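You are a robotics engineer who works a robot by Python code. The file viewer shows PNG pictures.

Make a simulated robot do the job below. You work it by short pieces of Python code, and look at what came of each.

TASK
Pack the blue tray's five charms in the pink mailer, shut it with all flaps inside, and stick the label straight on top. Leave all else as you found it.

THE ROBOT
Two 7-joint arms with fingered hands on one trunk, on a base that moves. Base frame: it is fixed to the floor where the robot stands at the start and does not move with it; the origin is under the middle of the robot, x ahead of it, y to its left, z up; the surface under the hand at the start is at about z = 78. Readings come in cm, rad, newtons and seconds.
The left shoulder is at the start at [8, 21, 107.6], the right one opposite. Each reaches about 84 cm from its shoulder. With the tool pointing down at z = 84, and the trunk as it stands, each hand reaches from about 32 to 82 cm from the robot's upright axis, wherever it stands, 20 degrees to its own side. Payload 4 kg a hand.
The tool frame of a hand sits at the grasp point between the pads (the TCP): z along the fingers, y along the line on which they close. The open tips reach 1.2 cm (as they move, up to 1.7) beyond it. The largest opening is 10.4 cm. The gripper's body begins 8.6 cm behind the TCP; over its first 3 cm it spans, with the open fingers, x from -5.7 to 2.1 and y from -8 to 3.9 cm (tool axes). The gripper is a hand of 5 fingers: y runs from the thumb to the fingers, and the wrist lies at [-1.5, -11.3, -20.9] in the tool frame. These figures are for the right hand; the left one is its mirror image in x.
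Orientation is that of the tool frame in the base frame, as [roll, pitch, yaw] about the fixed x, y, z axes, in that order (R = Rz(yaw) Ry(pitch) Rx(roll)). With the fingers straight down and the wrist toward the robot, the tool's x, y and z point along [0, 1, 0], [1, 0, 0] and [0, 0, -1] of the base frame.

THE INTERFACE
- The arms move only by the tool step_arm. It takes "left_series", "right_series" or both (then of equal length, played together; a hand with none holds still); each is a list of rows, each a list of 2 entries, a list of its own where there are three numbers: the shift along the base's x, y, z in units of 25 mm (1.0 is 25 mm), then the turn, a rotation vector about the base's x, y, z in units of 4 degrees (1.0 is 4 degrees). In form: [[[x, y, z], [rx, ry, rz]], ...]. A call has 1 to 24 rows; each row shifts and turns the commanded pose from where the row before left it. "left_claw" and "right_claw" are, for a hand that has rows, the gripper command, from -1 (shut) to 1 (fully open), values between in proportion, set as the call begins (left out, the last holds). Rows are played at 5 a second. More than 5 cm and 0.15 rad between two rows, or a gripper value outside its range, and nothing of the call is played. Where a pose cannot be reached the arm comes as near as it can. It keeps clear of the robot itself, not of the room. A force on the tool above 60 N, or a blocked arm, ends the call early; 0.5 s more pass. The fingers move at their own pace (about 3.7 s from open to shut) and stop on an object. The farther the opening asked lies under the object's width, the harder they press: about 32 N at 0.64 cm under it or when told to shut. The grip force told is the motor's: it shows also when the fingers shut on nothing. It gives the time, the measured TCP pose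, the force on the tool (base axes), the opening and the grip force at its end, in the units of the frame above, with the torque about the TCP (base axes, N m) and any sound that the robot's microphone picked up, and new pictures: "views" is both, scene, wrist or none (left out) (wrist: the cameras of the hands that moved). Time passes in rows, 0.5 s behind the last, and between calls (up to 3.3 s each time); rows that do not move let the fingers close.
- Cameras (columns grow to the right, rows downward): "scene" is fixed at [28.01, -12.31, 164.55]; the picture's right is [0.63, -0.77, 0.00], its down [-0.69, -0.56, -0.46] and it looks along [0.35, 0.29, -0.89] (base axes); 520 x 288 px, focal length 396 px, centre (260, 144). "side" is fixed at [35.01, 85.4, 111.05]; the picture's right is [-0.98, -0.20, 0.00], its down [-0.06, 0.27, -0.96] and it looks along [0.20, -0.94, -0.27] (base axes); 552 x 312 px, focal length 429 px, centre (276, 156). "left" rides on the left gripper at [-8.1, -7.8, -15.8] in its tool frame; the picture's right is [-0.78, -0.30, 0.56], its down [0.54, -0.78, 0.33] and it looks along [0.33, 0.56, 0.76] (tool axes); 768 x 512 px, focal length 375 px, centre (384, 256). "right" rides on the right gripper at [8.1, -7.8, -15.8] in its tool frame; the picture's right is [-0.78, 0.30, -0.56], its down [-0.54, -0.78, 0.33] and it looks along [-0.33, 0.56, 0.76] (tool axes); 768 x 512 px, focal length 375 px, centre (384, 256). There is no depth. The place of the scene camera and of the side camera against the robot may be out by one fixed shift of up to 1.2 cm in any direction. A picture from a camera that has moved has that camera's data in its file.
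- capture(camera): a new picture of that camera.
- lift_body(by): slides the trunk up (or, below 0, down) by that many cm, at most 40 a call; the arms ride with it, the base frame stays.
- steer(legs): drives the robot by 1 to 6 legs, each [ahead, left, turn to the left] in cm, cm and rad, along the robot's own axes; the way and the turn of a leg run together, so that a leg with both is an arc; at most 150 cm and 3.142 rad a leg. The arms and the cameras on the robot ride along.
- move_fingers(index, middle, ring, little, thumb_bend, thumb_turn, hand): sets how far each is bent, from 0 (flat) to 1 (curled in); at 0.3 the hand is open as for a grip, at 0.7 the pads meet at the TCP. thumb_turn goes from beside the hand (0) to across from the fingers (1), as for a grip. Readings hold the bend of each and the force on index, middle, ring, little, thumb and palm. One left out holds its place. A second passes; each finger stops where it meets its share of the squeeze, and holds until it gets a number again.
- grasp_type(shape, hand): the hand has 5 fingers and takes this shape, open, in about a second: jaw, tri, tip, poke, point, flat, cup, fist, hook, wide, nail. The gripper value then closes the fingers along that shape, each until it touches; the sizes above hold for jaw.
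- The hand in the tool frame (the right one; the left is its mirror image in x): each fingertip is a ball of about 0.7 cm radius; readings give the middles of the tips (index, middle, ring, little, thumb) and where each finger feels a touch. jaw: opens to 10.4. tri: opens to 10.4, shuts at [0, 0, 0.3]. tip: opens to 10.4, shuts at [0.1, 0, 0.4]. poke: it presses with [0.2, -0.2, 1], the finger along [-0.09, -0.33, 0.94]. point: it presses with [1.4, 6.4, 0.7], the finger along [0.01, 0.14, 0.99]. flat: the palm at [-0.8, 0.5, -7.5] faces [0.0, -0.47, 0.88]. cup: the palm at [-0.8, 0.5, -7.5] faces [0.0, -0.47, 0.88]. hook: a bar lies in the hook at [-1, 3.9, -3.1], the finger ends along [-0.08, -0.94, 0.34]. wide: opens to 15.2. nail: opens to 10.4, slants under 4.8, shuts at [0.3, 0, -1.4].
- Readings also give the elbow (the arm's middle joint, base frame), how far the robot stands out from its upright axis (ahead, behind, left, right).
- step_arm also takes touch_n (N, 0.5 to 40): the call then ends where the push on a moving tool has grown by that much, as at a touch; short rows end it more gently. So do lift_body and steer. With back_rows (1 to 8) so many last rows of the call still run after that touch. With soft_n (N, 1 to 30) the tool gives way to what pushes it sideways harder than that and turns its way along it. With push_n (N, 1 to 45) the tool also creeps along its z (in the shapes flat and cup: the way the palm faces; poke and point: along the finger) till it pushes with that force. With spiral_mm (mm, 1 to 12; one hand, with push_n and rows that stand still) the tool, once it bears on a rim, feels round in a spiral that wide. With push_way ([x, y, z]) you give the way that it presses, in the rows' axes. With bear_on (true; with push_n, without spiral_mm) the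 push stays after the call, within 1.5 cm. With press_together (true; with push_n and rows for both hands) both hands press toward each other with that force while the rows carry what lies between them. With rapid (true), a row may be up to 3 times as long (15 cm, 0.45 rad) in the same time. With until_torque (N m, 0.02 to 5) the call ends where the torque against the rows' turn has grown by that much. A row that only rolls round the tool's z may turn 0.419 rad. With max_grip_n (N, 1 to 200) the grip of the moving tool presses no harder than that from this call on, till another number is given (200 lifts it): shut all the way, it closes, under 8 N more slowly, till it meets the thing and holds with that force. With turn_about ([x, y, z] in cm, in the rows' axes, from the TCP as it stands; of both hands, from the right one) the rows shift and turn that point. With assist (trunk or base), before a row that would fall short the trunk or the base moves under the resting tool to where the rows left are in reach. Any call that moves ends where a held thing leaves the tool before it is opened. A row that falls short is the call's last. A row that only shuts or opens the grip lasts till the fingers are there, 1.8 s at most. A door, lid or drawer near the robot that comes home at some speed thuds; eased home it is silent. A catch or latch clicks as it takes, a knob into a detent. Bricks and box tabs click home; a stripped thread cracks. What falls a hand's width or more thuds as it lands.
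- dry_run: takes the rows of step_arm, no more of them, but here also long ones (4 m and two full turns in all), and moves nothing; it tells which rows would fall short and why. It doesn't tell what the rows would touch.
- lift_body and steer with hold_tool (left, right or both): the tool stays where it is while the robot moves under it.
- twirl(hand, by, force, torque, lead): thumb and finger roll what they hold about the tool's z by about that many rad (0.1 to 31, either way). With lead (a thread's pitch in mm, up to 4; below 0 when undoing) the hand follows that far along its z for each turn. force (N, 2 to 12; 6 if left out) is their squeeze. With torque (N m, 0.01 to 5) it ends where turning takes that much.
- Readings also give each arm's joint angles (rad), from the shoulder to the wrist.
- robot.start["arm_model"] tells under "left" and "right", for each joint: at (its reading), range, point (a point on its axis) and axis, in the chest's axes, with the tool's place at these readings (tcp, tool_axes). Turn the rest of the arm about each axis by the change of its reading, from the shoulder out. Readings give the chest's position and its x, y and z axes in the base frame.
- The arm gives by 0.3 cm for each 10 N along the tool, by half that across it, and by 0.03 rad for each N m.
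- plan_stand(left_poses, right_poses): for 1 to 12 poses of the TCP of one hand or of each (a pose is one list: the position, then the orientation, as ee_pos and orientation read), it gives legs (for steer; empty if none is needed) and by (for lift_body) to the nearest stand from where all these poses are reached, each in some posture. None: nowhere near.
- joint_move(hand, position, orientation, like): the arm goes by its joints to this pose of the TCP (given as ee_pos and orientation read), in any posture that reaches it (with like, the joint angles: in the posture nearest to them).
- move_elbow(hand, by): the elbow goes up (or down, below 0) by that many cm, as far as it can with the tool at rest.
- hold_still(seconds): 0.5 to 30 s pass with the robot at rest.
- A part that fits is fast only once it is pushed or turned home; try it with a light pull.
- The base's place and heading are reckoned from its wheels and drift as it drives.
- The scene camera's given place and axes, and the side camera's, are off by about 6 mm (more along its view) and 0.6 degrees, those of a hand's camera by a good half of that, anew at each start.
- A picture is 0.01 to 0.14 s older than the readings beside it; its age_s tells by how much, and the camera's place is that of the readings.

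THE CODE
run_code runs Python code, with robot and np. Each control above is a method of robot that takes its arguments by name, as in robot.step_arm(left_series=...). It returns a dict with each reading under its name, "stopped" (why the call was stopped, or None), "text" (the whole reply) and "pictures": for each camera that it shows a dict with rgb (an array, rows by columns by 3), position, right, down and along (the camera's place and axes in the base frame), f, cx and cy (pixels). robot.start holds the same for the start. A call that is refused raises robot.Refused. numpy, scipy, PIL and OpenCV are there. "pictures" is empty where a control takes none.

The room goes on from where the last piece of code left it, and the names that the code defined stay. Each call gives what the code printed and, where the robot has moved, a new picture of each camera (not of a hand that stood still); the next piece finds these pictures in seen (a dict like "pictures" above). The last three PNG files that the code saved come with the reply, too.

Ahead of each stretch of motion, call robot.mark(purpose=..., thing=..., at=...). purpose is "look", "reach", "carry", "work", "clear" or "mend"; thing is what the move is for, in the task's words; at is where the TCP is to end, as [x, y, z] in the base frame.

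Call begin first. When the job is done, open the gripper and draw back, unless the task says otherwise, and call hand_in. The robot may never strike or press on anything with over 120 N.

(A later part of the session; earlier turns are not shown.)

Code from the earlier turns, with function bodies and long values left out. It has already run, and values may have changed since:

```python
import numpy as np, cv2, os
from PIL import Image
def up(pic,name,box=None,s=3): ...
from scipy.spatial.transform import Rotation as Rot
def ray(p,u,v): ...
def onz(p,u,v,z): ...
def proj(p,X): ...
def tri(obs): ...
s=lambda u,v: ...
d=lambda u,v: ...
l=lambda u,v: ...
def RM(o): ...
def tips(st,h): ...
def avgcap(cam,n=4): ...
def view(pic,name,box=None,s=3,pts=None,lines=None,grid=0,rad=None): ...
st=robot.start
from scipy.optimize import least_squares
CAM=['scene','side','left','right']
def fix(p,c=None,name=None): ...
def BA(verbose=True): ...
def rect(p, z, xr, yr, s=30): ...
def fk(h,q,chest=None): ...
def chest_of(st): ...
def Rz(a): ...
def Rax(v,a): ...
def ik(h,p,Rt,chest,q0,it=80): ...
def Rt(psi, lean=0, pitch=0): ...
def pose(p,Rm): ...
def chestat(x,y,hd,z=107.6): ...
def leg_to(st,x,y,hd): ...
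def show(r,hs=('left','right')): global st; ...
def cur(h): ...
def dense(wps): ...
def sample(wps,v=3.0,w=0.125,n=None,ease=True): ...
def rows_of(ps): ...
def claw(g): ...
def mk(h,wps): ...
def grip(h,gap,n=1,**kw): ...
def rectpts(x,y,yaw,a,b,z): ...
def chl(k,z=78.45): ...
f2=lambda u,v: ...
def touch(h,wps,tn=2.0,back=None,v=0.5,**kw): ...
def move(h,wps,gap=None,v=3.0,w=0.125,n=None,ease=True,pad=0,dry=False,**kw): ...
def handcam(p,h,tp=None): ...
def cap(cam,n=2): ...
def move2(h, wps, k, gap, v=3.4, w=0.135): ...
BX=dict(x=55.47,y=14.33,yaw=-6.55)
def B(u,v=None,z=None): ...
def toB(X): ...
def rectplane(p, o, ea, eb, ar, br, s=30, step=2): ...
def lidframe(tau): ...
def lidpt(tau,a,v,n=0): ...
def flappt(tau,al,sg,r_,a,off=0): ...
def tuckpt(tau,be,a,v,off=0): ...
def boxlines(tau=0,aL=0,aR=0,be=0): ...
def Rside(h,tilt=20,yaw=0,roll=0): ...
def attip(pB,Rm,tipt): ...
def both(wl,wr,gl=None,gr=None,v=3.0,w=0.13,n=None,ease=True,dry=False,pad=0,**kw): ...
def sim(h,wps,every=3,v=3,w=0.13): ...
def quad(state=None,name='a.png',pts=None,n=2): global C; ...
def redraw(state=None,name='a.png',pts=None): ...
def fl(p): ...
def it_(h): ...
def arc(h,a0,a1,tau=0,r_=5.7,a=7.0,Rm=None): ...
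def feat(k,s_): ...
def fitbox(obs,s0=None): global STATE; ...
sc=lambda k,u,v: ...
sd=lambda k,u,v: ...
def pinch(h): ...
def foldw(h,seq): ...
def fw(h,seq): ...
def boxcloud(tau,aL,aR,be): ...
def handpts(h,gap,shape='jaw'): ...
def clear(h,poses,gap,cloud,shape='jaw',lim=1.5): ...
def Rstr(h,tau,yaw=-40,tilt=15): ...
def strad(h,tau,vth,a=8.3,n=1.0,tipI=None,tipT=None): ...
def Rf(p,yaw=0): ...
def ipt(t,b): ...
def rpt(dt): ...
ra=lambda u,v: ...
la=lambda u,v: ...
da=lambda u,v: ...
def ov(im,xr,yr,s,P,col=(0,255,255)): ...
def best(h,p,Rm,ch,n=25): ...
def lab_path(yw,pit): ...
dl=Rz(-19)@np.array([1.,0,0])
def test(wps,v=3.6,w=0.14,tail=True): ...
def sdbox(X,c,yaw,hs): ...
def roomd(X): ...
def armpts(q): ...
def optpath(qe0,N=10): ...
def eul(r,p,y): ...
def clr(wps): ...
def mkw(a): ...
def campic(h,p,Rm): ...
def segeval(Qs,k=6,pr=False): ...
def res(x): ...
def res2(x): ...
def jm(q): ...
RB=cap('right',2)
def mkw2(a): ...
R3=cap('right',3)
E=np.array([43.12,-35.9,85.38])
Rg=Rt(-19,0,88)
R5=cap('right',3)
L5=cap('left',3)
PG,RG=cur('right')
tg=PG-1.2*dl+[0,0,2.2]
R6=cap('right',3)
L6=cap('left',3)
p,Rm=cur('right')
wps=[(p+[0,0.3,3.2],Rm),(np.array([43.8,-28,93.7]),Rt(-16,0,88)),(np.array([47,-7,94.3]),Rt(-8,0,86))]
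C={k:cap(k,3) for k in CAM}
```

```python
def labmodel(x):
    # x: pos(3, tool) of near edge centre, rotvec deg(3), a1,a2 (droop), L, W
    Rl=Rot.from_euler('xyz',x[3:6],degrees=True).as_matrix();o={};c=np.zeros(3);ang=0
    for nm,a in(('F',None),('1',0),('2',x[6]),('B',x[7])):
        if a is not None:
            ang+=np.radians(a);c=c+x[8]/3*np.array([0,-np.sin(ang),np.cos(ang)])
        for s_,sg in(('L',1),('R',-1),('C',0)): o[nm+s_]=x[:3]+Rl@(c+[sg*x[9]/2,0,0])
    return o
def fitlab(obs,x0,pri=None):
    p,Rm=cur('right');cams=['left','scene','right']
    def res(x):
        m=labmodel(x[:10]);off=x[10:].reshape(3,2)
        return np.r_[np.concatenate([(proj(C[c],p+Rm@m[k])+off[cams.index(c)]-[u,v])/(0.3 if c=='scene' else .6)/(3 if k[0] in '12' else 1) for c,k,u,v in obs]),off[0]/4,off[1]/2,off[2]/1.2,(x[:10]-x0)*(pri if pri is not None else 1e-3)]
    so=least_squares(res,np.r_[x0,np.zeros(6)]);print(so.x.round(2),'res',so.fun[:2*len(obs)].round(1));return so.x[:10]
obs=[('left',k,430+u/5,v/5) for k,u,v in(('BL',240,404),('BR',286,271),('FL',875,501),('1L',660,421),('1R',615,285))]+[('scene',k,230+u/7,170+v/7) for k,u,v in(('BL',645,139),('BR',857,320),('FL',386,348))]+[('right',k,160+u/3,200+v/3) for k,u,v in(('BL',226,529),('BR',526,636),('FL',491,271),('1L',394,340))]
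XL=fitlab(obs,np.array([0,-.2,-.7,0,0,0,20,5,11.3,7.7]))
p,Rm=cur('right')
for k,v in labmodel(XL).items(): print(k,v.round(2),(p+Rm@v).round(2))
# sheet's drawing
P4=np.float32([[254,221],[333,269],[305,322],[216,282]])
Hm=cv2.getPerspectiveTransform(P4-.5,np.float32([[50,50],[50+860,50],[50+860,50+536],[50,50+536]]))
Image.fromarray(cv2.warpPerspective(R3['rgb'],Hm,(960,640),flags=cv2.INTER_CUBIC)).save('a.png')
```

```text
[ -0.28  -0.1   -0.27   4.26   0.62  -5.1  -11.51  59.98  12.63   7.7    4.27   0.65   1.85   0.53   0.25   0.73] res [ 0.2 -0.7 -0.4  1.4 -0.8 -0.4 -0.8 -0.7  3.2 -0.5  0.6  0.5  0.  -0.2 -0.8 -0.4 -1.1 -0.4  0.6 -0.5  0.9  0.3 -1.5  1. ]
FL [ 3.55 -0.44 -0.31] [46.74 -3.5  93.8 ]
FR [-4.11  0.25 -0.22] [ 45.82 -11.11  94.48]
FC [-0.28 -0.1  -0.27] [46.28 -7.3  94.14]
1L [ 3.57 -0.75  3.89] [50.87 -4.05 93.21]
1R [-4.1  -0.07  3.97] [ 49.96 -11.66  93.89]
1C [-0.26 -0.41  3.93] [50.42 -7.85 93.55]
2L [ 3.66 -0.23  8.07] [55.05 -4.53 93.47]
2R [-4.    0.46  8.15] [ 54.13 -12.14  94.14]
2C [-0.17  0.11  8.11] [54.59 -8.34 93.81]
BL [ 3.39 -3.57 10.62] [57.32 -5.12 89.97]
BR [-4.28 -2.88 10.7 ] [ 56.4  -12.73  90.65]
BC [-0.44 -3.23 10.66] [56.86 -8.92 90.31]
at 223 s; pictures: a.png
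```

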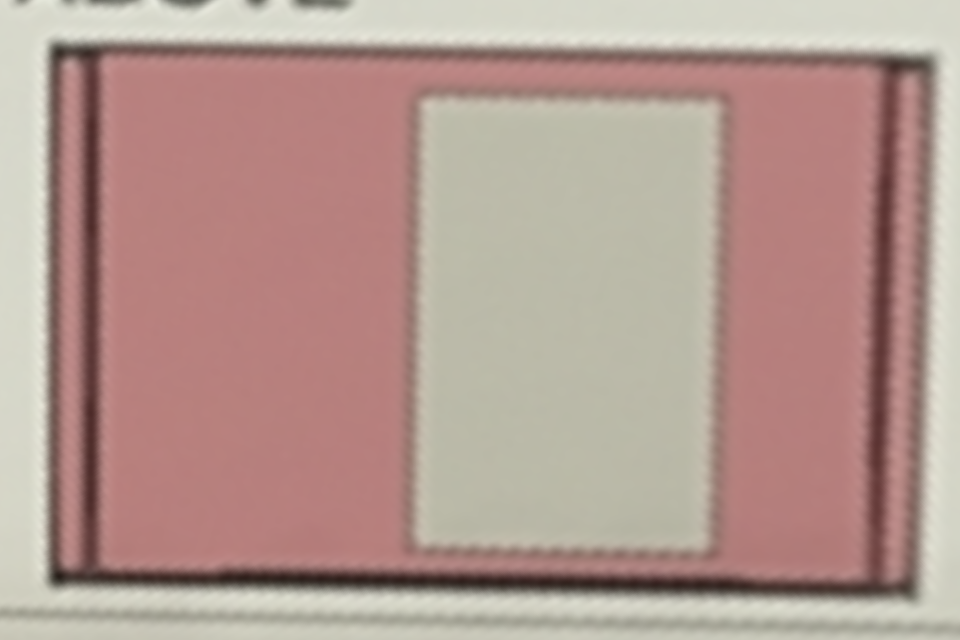

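```python
pri=np.array([1e-3]*6+[1e-3,.15,8,8])
XL=fitlab(obs,np.array([0,-.2,-.7,0,0,0,20,5,11.4,7.6]),pri)
for k,v in labmodel(XL).items(): print(k,v.round(2),(p+Rm@v).round(2))
def lablines(XL,p,Rm):
    m={k:p+Rm@v for k,v in labmodel(XL).items()}
    return [[m[k] for k in('FL','1L','2L','BL','BR','2R','1R','FR','FL')],[m['1L'],m['1R']],[m['2L'],m['2R']]]
view(C['left'],'a.png',(430,0,700,180),5,lines=lablines(XL,p,Rm),pts=tips(st,'right'));view(C['scene'],'b.png',(230,170,400,288),7,lines=lablines(XL,p,Rm)+[[B(u,v,86.1) for u,v in((-6.7,10.75),(-6.7,-10.75),(6.7,-10.75))]],pts=tips(st,'right'));view(RB,'c.png',(0,150,360,400),4,lines=[[B(u,v,86.1) for u,v in((-6.7,5),(-6.7,-10.75),(6.7,-10.75),(6.7,3))],[B(-6.7,-10.75,86.1),B(-6.7,-10.75,78),B(-6.7,5,78)]],pts=[B(-6.7,0,86.1)])
```

```text
[-0.27 -0.1  -0.27  5.73  0.65 -5.16 12.43  6.11 11.44  7.69  3.81  0.27  2.    0.46  0.2   0.79] res [ 0.1 -0.8 -0.6  1.2 -1.4 -0.8  0.9  0.7  4.7  0.6  0.5  0.7 -0.2 -0.2 -0.5 -0.5 -1.3 -0.3  0.6 -0.6  0.7  0.3 -0.3  0.7]
FL [ 3.56 -0.44 -0.32] [46.73 -3.49 93.8 ]
FR [-4.1   0.25 -0.23] [ 45.82 -11.09  94.48]
FC [-0.27 -0.1  -0.27] [46.28 -7.29 94.14]
1L [ 3.57 -0.83  3.48] [50.46 -3.99 93.17]
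1R [-4.09 -0.13  3.56] [ 49.55 -11.59  93.85]
1C [-0.26 -0.48  3.52] [50.   -7.79 93.51]
2L [ 3.5  -2.01  7.1 ] [53.95 -4.54 91.75]
2R [-4.15 -1.32  7.19] [ 53.04 -12.14  92.43]
2C [-0.33 -1.67  7.14] [53.5  -8.34 92.09]
BL [ 3.4  -3.58 10.57] [57.28 -5.1  89.96]
BR [-4.26 -2.89 10.66] [ 56.36 -12.7   90.65]
BC [-0.43 -3.23 10.62] [56.82 -8.9  90.3 ]
at 223 s; pictures: a.png, b.png, c.png
```

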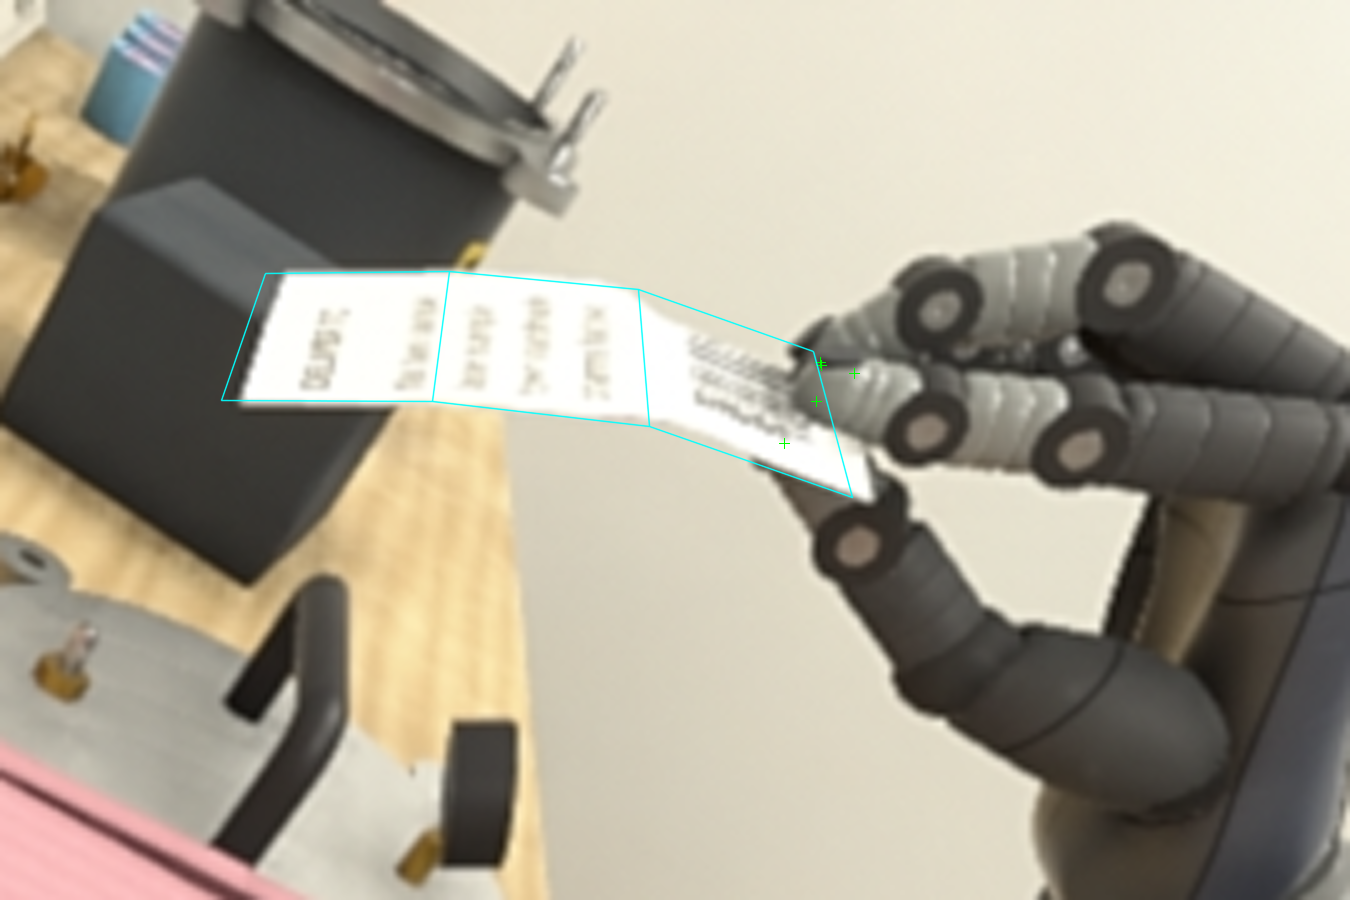

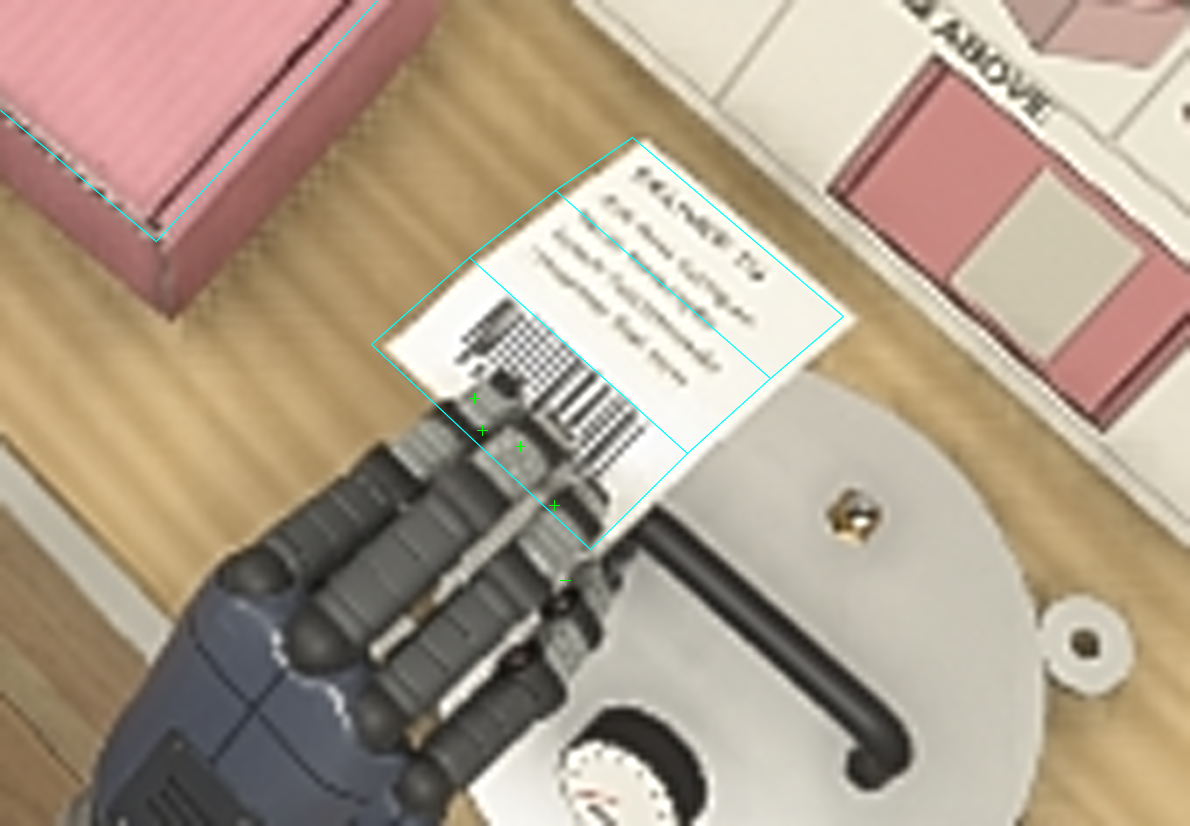

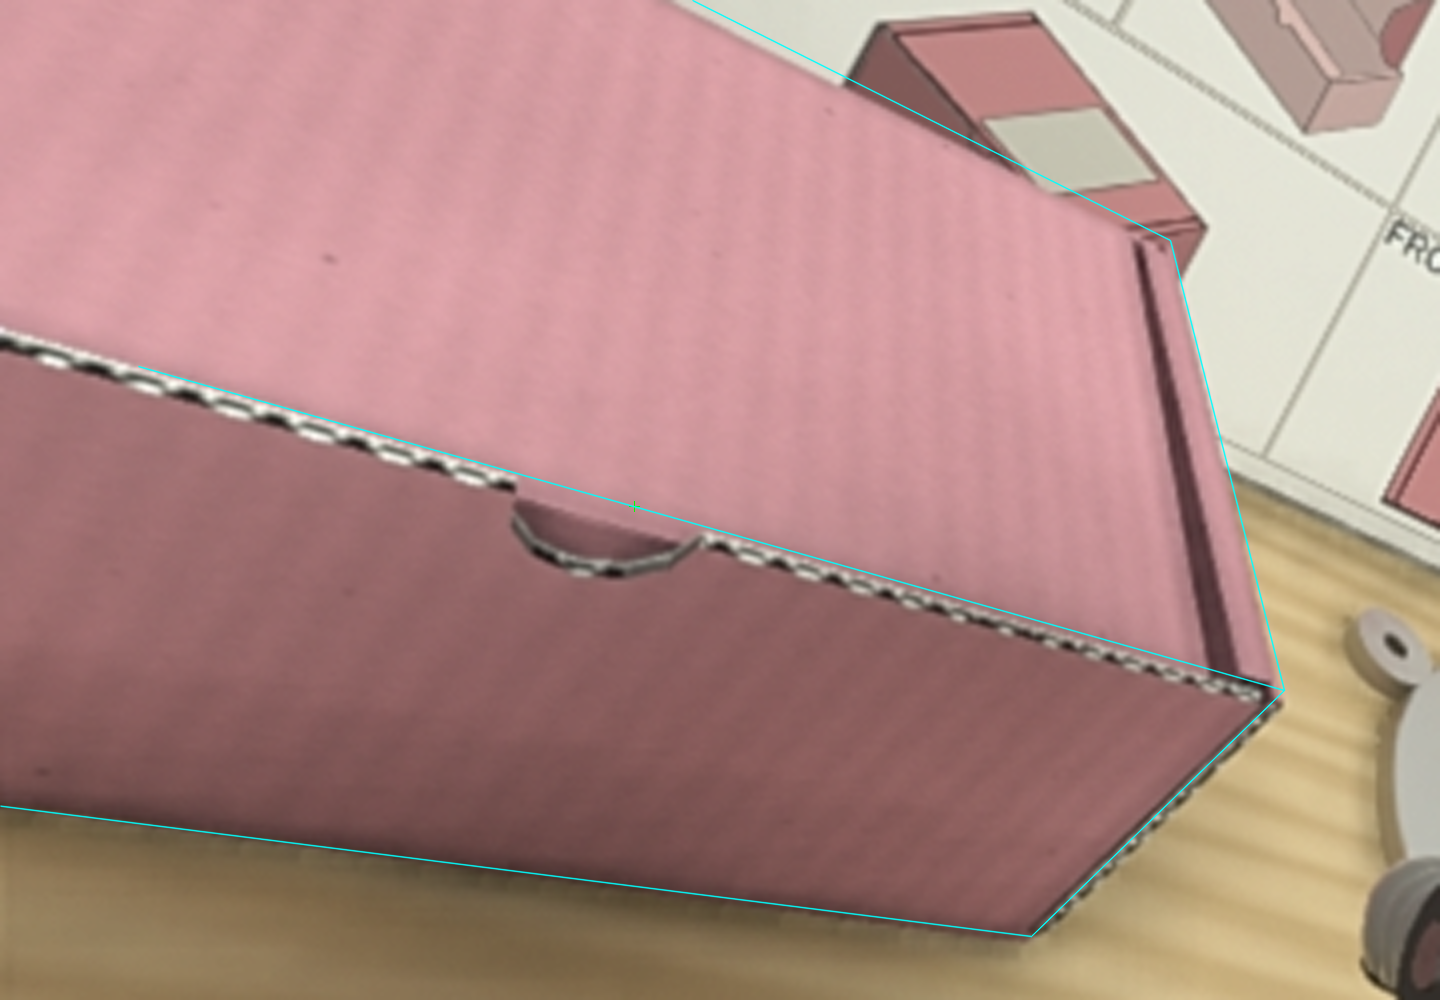

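```python
eU=Rz(BX['yaw'])@np.array([1.,0,0]);eV=Rz(BX['yaw'])@np.array([0,1.,0]);eW=np.array([0,0,1.])
LM=labmodel(XL)
def Rplace(pit,LM):
    R0_=Rt(BX['yaw'],0,pit);e=LM['BR']-LM['BL'];e=R0_@e/np.linalg.norm(e)
    ax=np.cross(e,-eV);return Rot.from_rotvec(ax/np.linalg.norm(ax)*np.arcsin(np.linalg.norm(ax))).as_matrix()@R0_
FAR=B(5.85,-2.0,86.0)
Rh=Rplace(81,LM);Ph=FAR+1.2*eW-Rh@LM['BC']
def low(pit,h,LM):
    Rm=Rplace(pit,LM);return (FAR+h*eW-np.sqrt(11.33**2-h*h)*eU-Rm@LM['FC'],Rm)
print(toB(Ph),toB(low(75,3.3,LM)[0]))
wr=[(B(-5.0,-11,93.7),Rplace(83,LM)),(Ph,Rh)]
for pit in(80,75,70):
    lo=low(pit,3.3,LM)
    move('right',wr+[lo,lo[0]-3*eU,lo[0]-7*eU-4*eV],dry=True)
pl,Rl=cur('left')
RP=Rt(-70,0,10)
move('left',[pl+[0,0,7],(B(5.5,1,92),Rt(-65,-15,15)),(B(4.4,-2,88.5),RP),B(4.4,-2,86.8),B(0,-2,88),B(-4,-2,86.4),B(-4,-5,86.4)],dry=True,w=.14)
sim('left',[pl+[0,0,7],(B(4.4,-2,88.5),RP),B(-4,-2,86.4)],3)
print(np.degrees(Rot.from_matrix(RP@Rl.T).as_rotvec()))
```

```text
[-4.12 -1.74 92.08] [-4.69 -1.74 89.34]
13 every row is in reach
right fingertips at the last pose, as now bent (base frame): [[43.1, 10.1, 89.7], [43.0, 8.4, 89.8], [42.5, 6.8, 89.6], [41.3, 5.4, 89.5], [42.7, 9.6, 88.8]]
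13 every row is in reach
right fingertips at the last pose, as now bent (base frame): [[43.2, 10.1, 89.6], [43.0, 8.4, 89.8], [42.5, 6.8, 89.6], [41.3, 5.4, 89.6], [42.7, 9.6, 88.7]]
14 every row is in reach
right fingertips at the last pose, as now bent (base frame): [[43.2, 10.1, 89.5], [43.0, 8.3, 89.7], [42.5, 6.8, 89.5], [41.3, 5.4, 89.7], [42.6, 9.6, 88.7]]
17 every row is in reach
left fingertips at the last pose, as now bent (base frame): [[51.5, 4.4, 87.0], [53.1, 4.8, 87.0], [54.6, 5.5, 87.4], [55.9, 6.5, 89.2], [48.1, 15.4, 85.1]]
left 0 tcp [ 5.44  7.21 84.94] cam [ 9.81 18.62 99.82] wr [16.06 26.51 94.1 ] el [-13.92  26.02  96.5 ] 0.0 0.17 [ 0.26  0.9  -0.26  0.54  1.3  -1.83 -0.63]
left 3 tcp [ 5.44  7.21 90.73] cam [  9.81  18.62 105.61] wr [16.06 26.51 99.89] el [-13.81  29.06  97.5 ] 0.0 0.18 [ 0.37  0.94 -0.52  0.72  1.56 -1.83 -0.43]
left 6 tcp [ 5.36  4.44 91.21] cam [  5.04  14.3  107.74] wr [ 12.67  22.53 104.92] el [-14.9   32.14  97.69] 0.0 0.42 [ 0.49  0.93 -0.8   1.05  1.61 -1.59 -0.43]
left 9 tcp [ 5.15  1.2  90.22] cam [ -0.94   9.23 106.62] wr [  7.13  17.48 107.54] el [-16.01  33.88  97.52] 0.0 0.67 [ 0.57  0.91 -1.    1.36  1.45 -1.33 -0.43]
left 12 tcp [ 4.35 -2.   88.45] cam [ -7.01   4.43 102.59] wr [  0.2   12.29 107.09] el [-17.36  34.26  96.44] 0.0 0.89 [ 0.6   0.85 -1.19  1.62  1.11 -1.11 -0.36]
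left 15 tcp [-3.08 -2.03 86.58] cam [-14.44   4.4  100.73] wr [ -7.23  12.26 105.22] el [-22.7   34.99  93.04] 0.0 0.69 [ 0.77  0.68 -1.36  1.88  0.92 -1.14 -0.27]
left 16 tcp [-4.  -2.  86.4] cam [-15.37   4.43 100.55] wr [ -8.15  12.29 105.04] el [-23.47  34.99  92.62] 0.0 0.66 [ 0.8   0.65 -1.39  1.91  0.9  -1.15 -0.26]
[ 16.23 -58.04  -1.89]
at 223 s; pictures: scene, side
```

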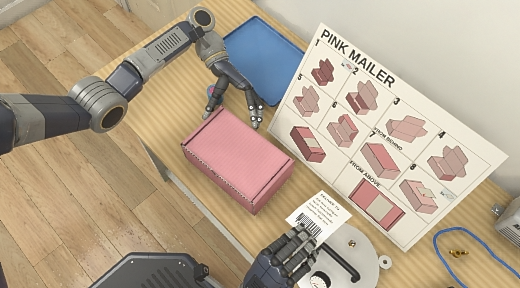

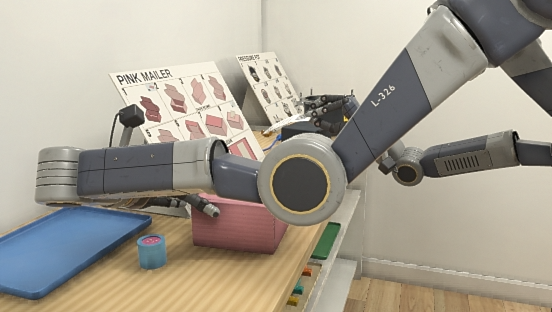

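```python
robot.mark(purpose='carry',thing='label',at=low(75,3.3,LM)[0].tolist())
both([pl+0.4*eU+0.5*eV+[0,0,7.5]],wr,v=2.6,w=.08)
C={k:cap(k,3) for k in CAM}
p,Rm=cur('right')
boxl=[B(u,v,86.0) for u,v in((-6.7,10.75),(-6.7,-10.75),(6.7,-10.75),(6.7,10.75),(-6.7,10.75))]
tgt=[B(u,v,86.0) for u,v in((-5.6,1.8),(-5.6,-5.8),(5.85,-5.8),(5.85,1.8),(-5.6,1.8))]
print(st['right_fingertips'],st.get('right_touch'))
view(C['left'],'a.png',(260,160,620,460),4,lines=lablines(XL,p,Rm)+[boxl]);view(C['scene'],'b.png',(170,90,310,220),8,lines=lablines(XL,p,Rm)+[boxl]);view(C['right'],'c.png',(120,180,520,460),3,lines=lablines(XL,p,Rm)+[boxl[:2]])
```

```text
t 226.1 stopped None base [8.42, 18.54, -0.127] chest [8.98, 18.35, 116.57]
  > left joints allow a turn about the tool's z of: [0.349, -2.094]
  > right joints allow a turn about the tool's z of: [0.0, -1.222]
  left [60.43, 22.28, 92.34] [3.131, 1.044, 0.48] F [-0.6, -0.5, 0.0] gap 10.19 grip 0.0 [0.0, 0.0, 0.1, 0.0, 0.0, 0.0] 
     q [0.241, 0.92, -0.136, 0.75, 1.274, -1.957, -0.407] elb [41.83, 40.67, 96.74]
  right [50.39, 13.36, 92.11] [1.739, -0.086, 1.508] F [-0.7, -0.9, -0.8] gap 0.0 grip 11.7 [7.5, 3.6, 0.0, 0.0, 11.5, 0.0] 
     q [0.508, -0.532, -0.915, 1.588, 0.082, 0.89, -0.463] elb [-0.28, 5.02, 91.56]
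[[0.63, 0.19, 0.43], [-1.1, 0.48, 0.28], [-2.72, 0.31, -0.11], [-4.2, 0.19, -1.24], [0.02, -0.76, 0.28]] [[0.63, -0.26, 0.41], [-1.05, -0.11, 0.35], None, None, [0.08, -0.23, 0.26]]
at 226 s; pictures: scene, right, left, side, a.png, b.png, c.png
```

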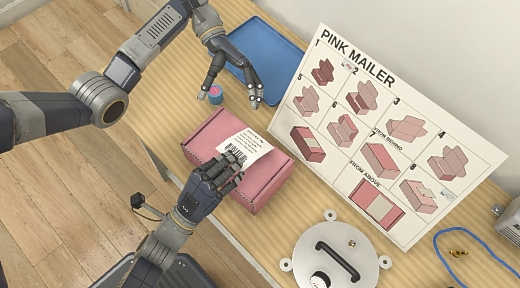

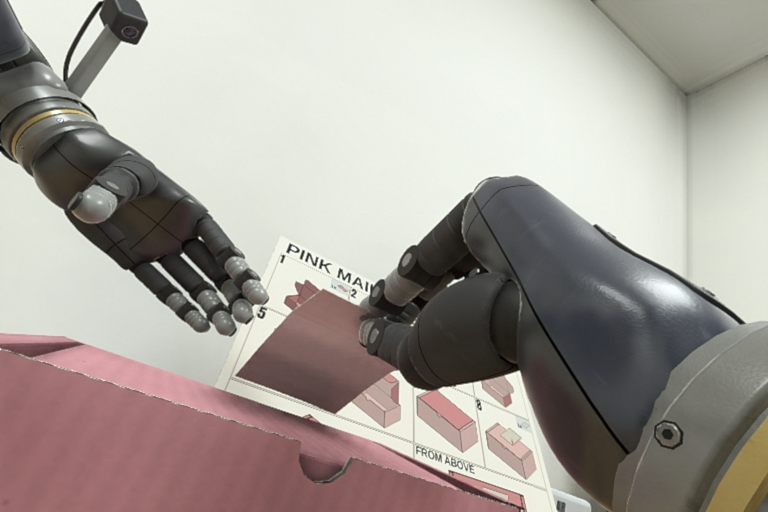

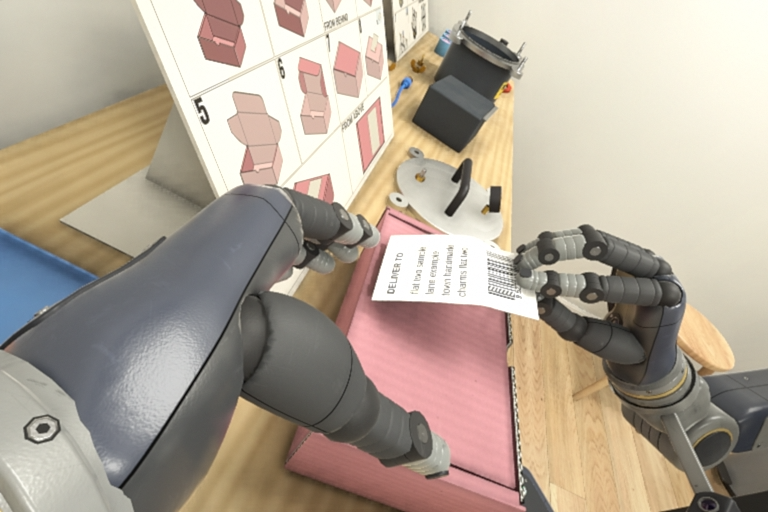

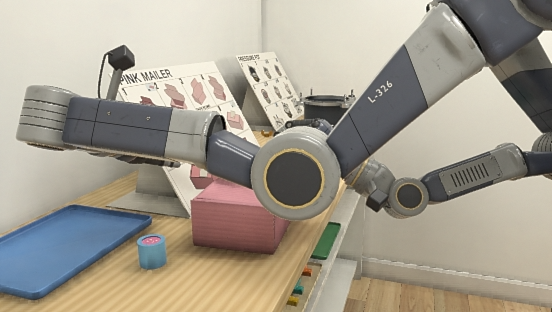

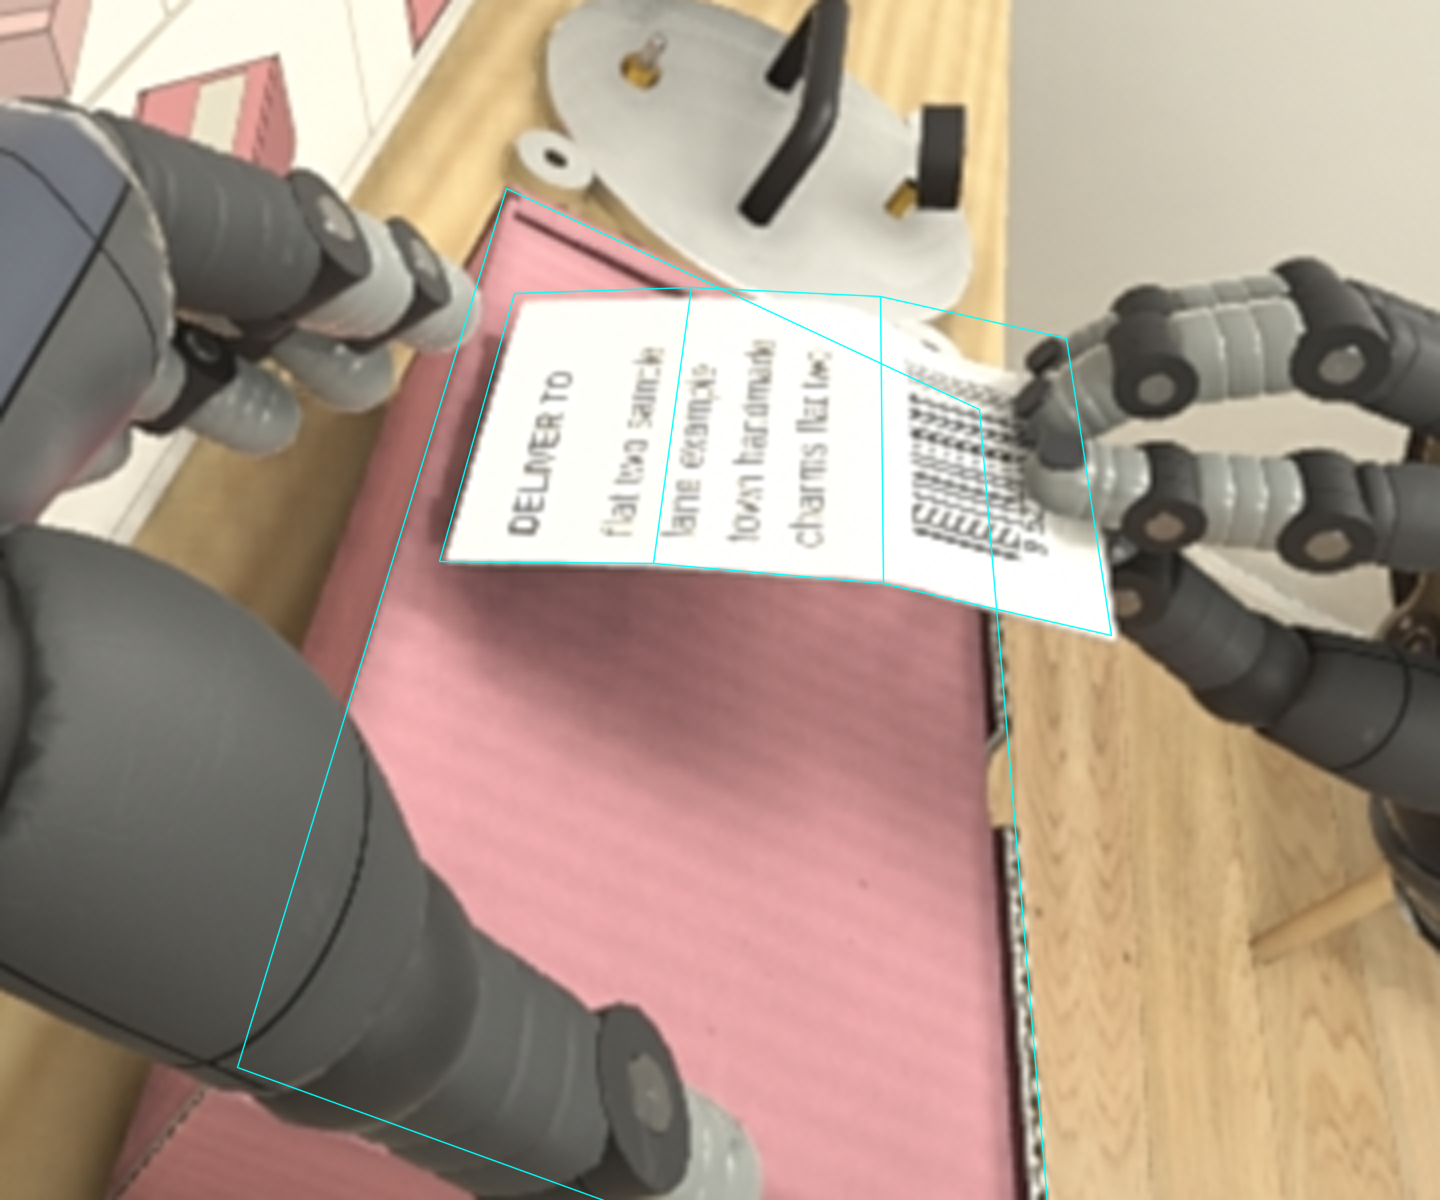

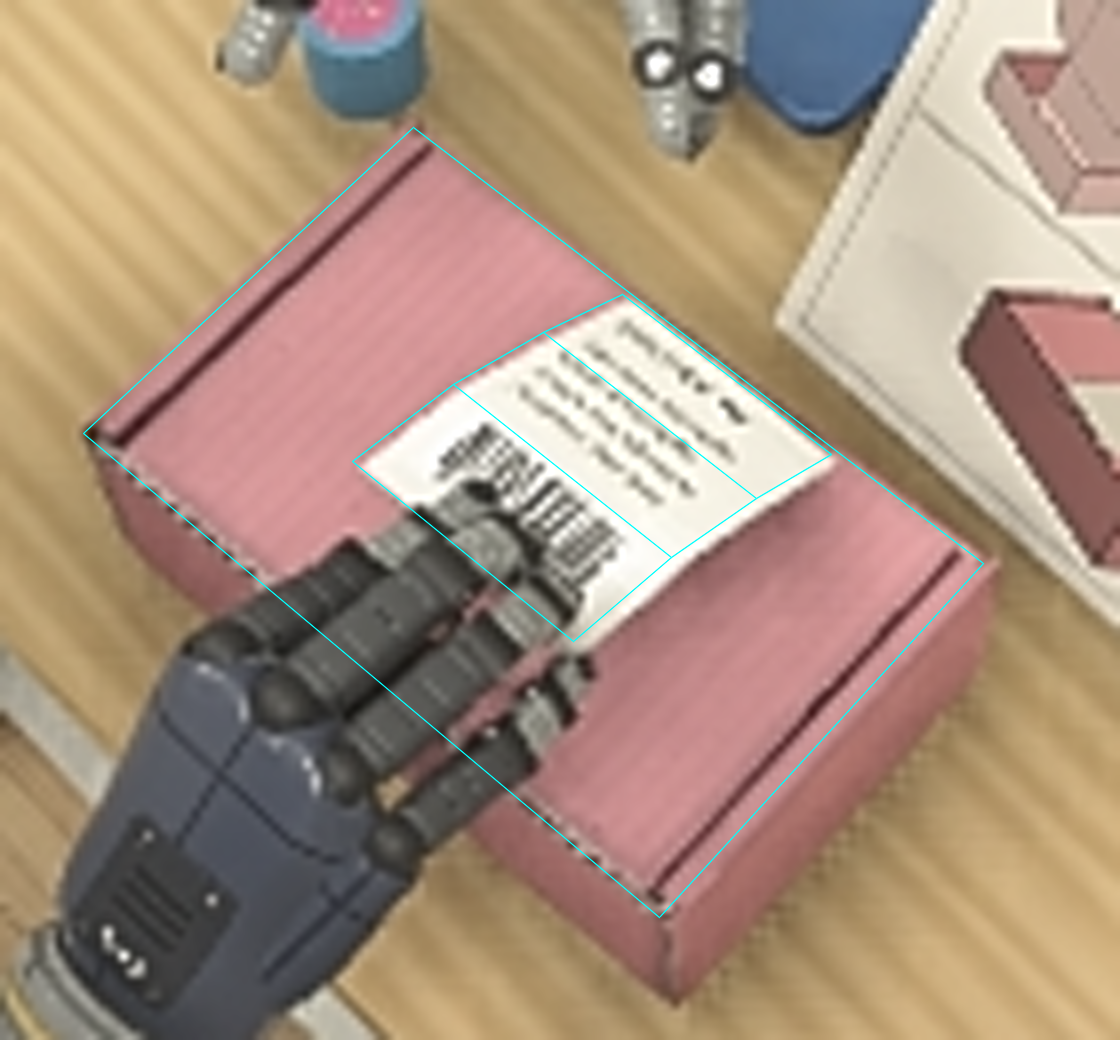

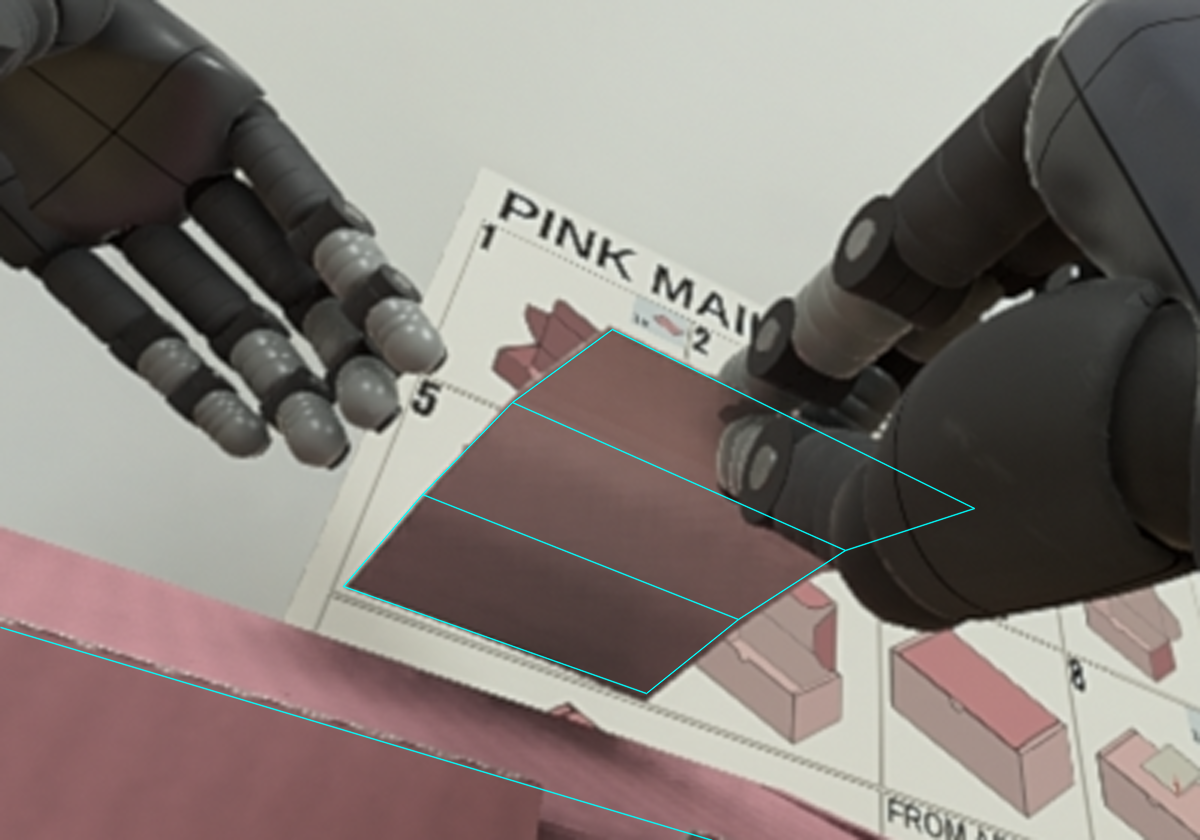

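```python
FAR=B(5.8,-2.0,86.0)
lo=low(76,3.6,LM)
pl,Rl=cur('left')
robot.mark(purpose='carry',thing='label',at=lo[0].tolist())
both([(B(5.2,1.5,92),Rot.from_matrix(Rl).__class__.from_rotvec(Rot.from_matrix(RP@Rl.T).as_rotvec()*.6).as_matrix()@Rl),(B(4.5,-2,89.2),RP)],[(FAR-Rh@LM['BC'],Rh),lo],gl=0.3,n=14)
C={k:cap(k,3) for k in CAM}
p,Rm=cur('right')
print(st['right_fingertips'],st['left_fingertips'],[toB(t) for t in tips(st,'left')])
view(C['left'],'a.png',(220,130,720,512),3,lines=[tgt,boxl]);view(C['scene'],'b.png',(170,90,310,220),8,lines=[tgt,boxl]);view(C['right'],'c.png',(120,180,520,460),3)
```

```text
t 229.4 stopped None base [8.42, 18.54, -0.127] chest [8.8, 18.34, 116.67]
  > left joints allow a turn about the tool's z of: [2.793, -4.014]
  > right joints allow a turn about the tool's z of: [0.0, -1.222]
  left [58.65, 12.95, 89.21] [2.964, -0.001, 0.35] F [0.5, 0.0, 0.4] gap 1.16 grip 0.1 [0.0, 0.0, 0.0, 0.1, 0.0, 0.0] 
     q [0.15, 0.553, -0.428, 1.634, 0.773, -1.468, -0.606] elb [33.34, 39.29, 89.99]
  right [49.58, 13.23, 89.69] [1.812, -0.088, 1.502] F [0.7, -1.1, -0.4] gap 0.0 grip 12.1 [7.6, 3.6, 0.1, 0.0, 11.6, 0.0] 
     q [0.466, -0.557, -0.869, 1.583, 0.115, 0.864, -0.476] elb [-0.73, 4.71, 92.03]
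[[0.63, 0.19, 0.43], [-1.1, 0.48, 0.28], [-2.72, 0.31, -0.11], [-4.2, 0.19, -1.24], [0.02, -0.76, 0.28]] [[-0.65, 0.92, 0.42], [1.15, 1.17, 0.41], [2.7, 1.3, 0.06], [4.29, 1.08, -1.15], [0.0, -1.59, 0.32]] [array([ 4.18, -2.95, 88.96]), array([ 5.94, -2.5 , 89.01]), array([ 7.4 , -1.98, 89.38]), array([ 8.71, -0.98, 90.54]), array([ 3.85, -0.4 , 88.61])]
at 230 s; pictures: scene, right, left, side, a.png, b.png, c.png
```

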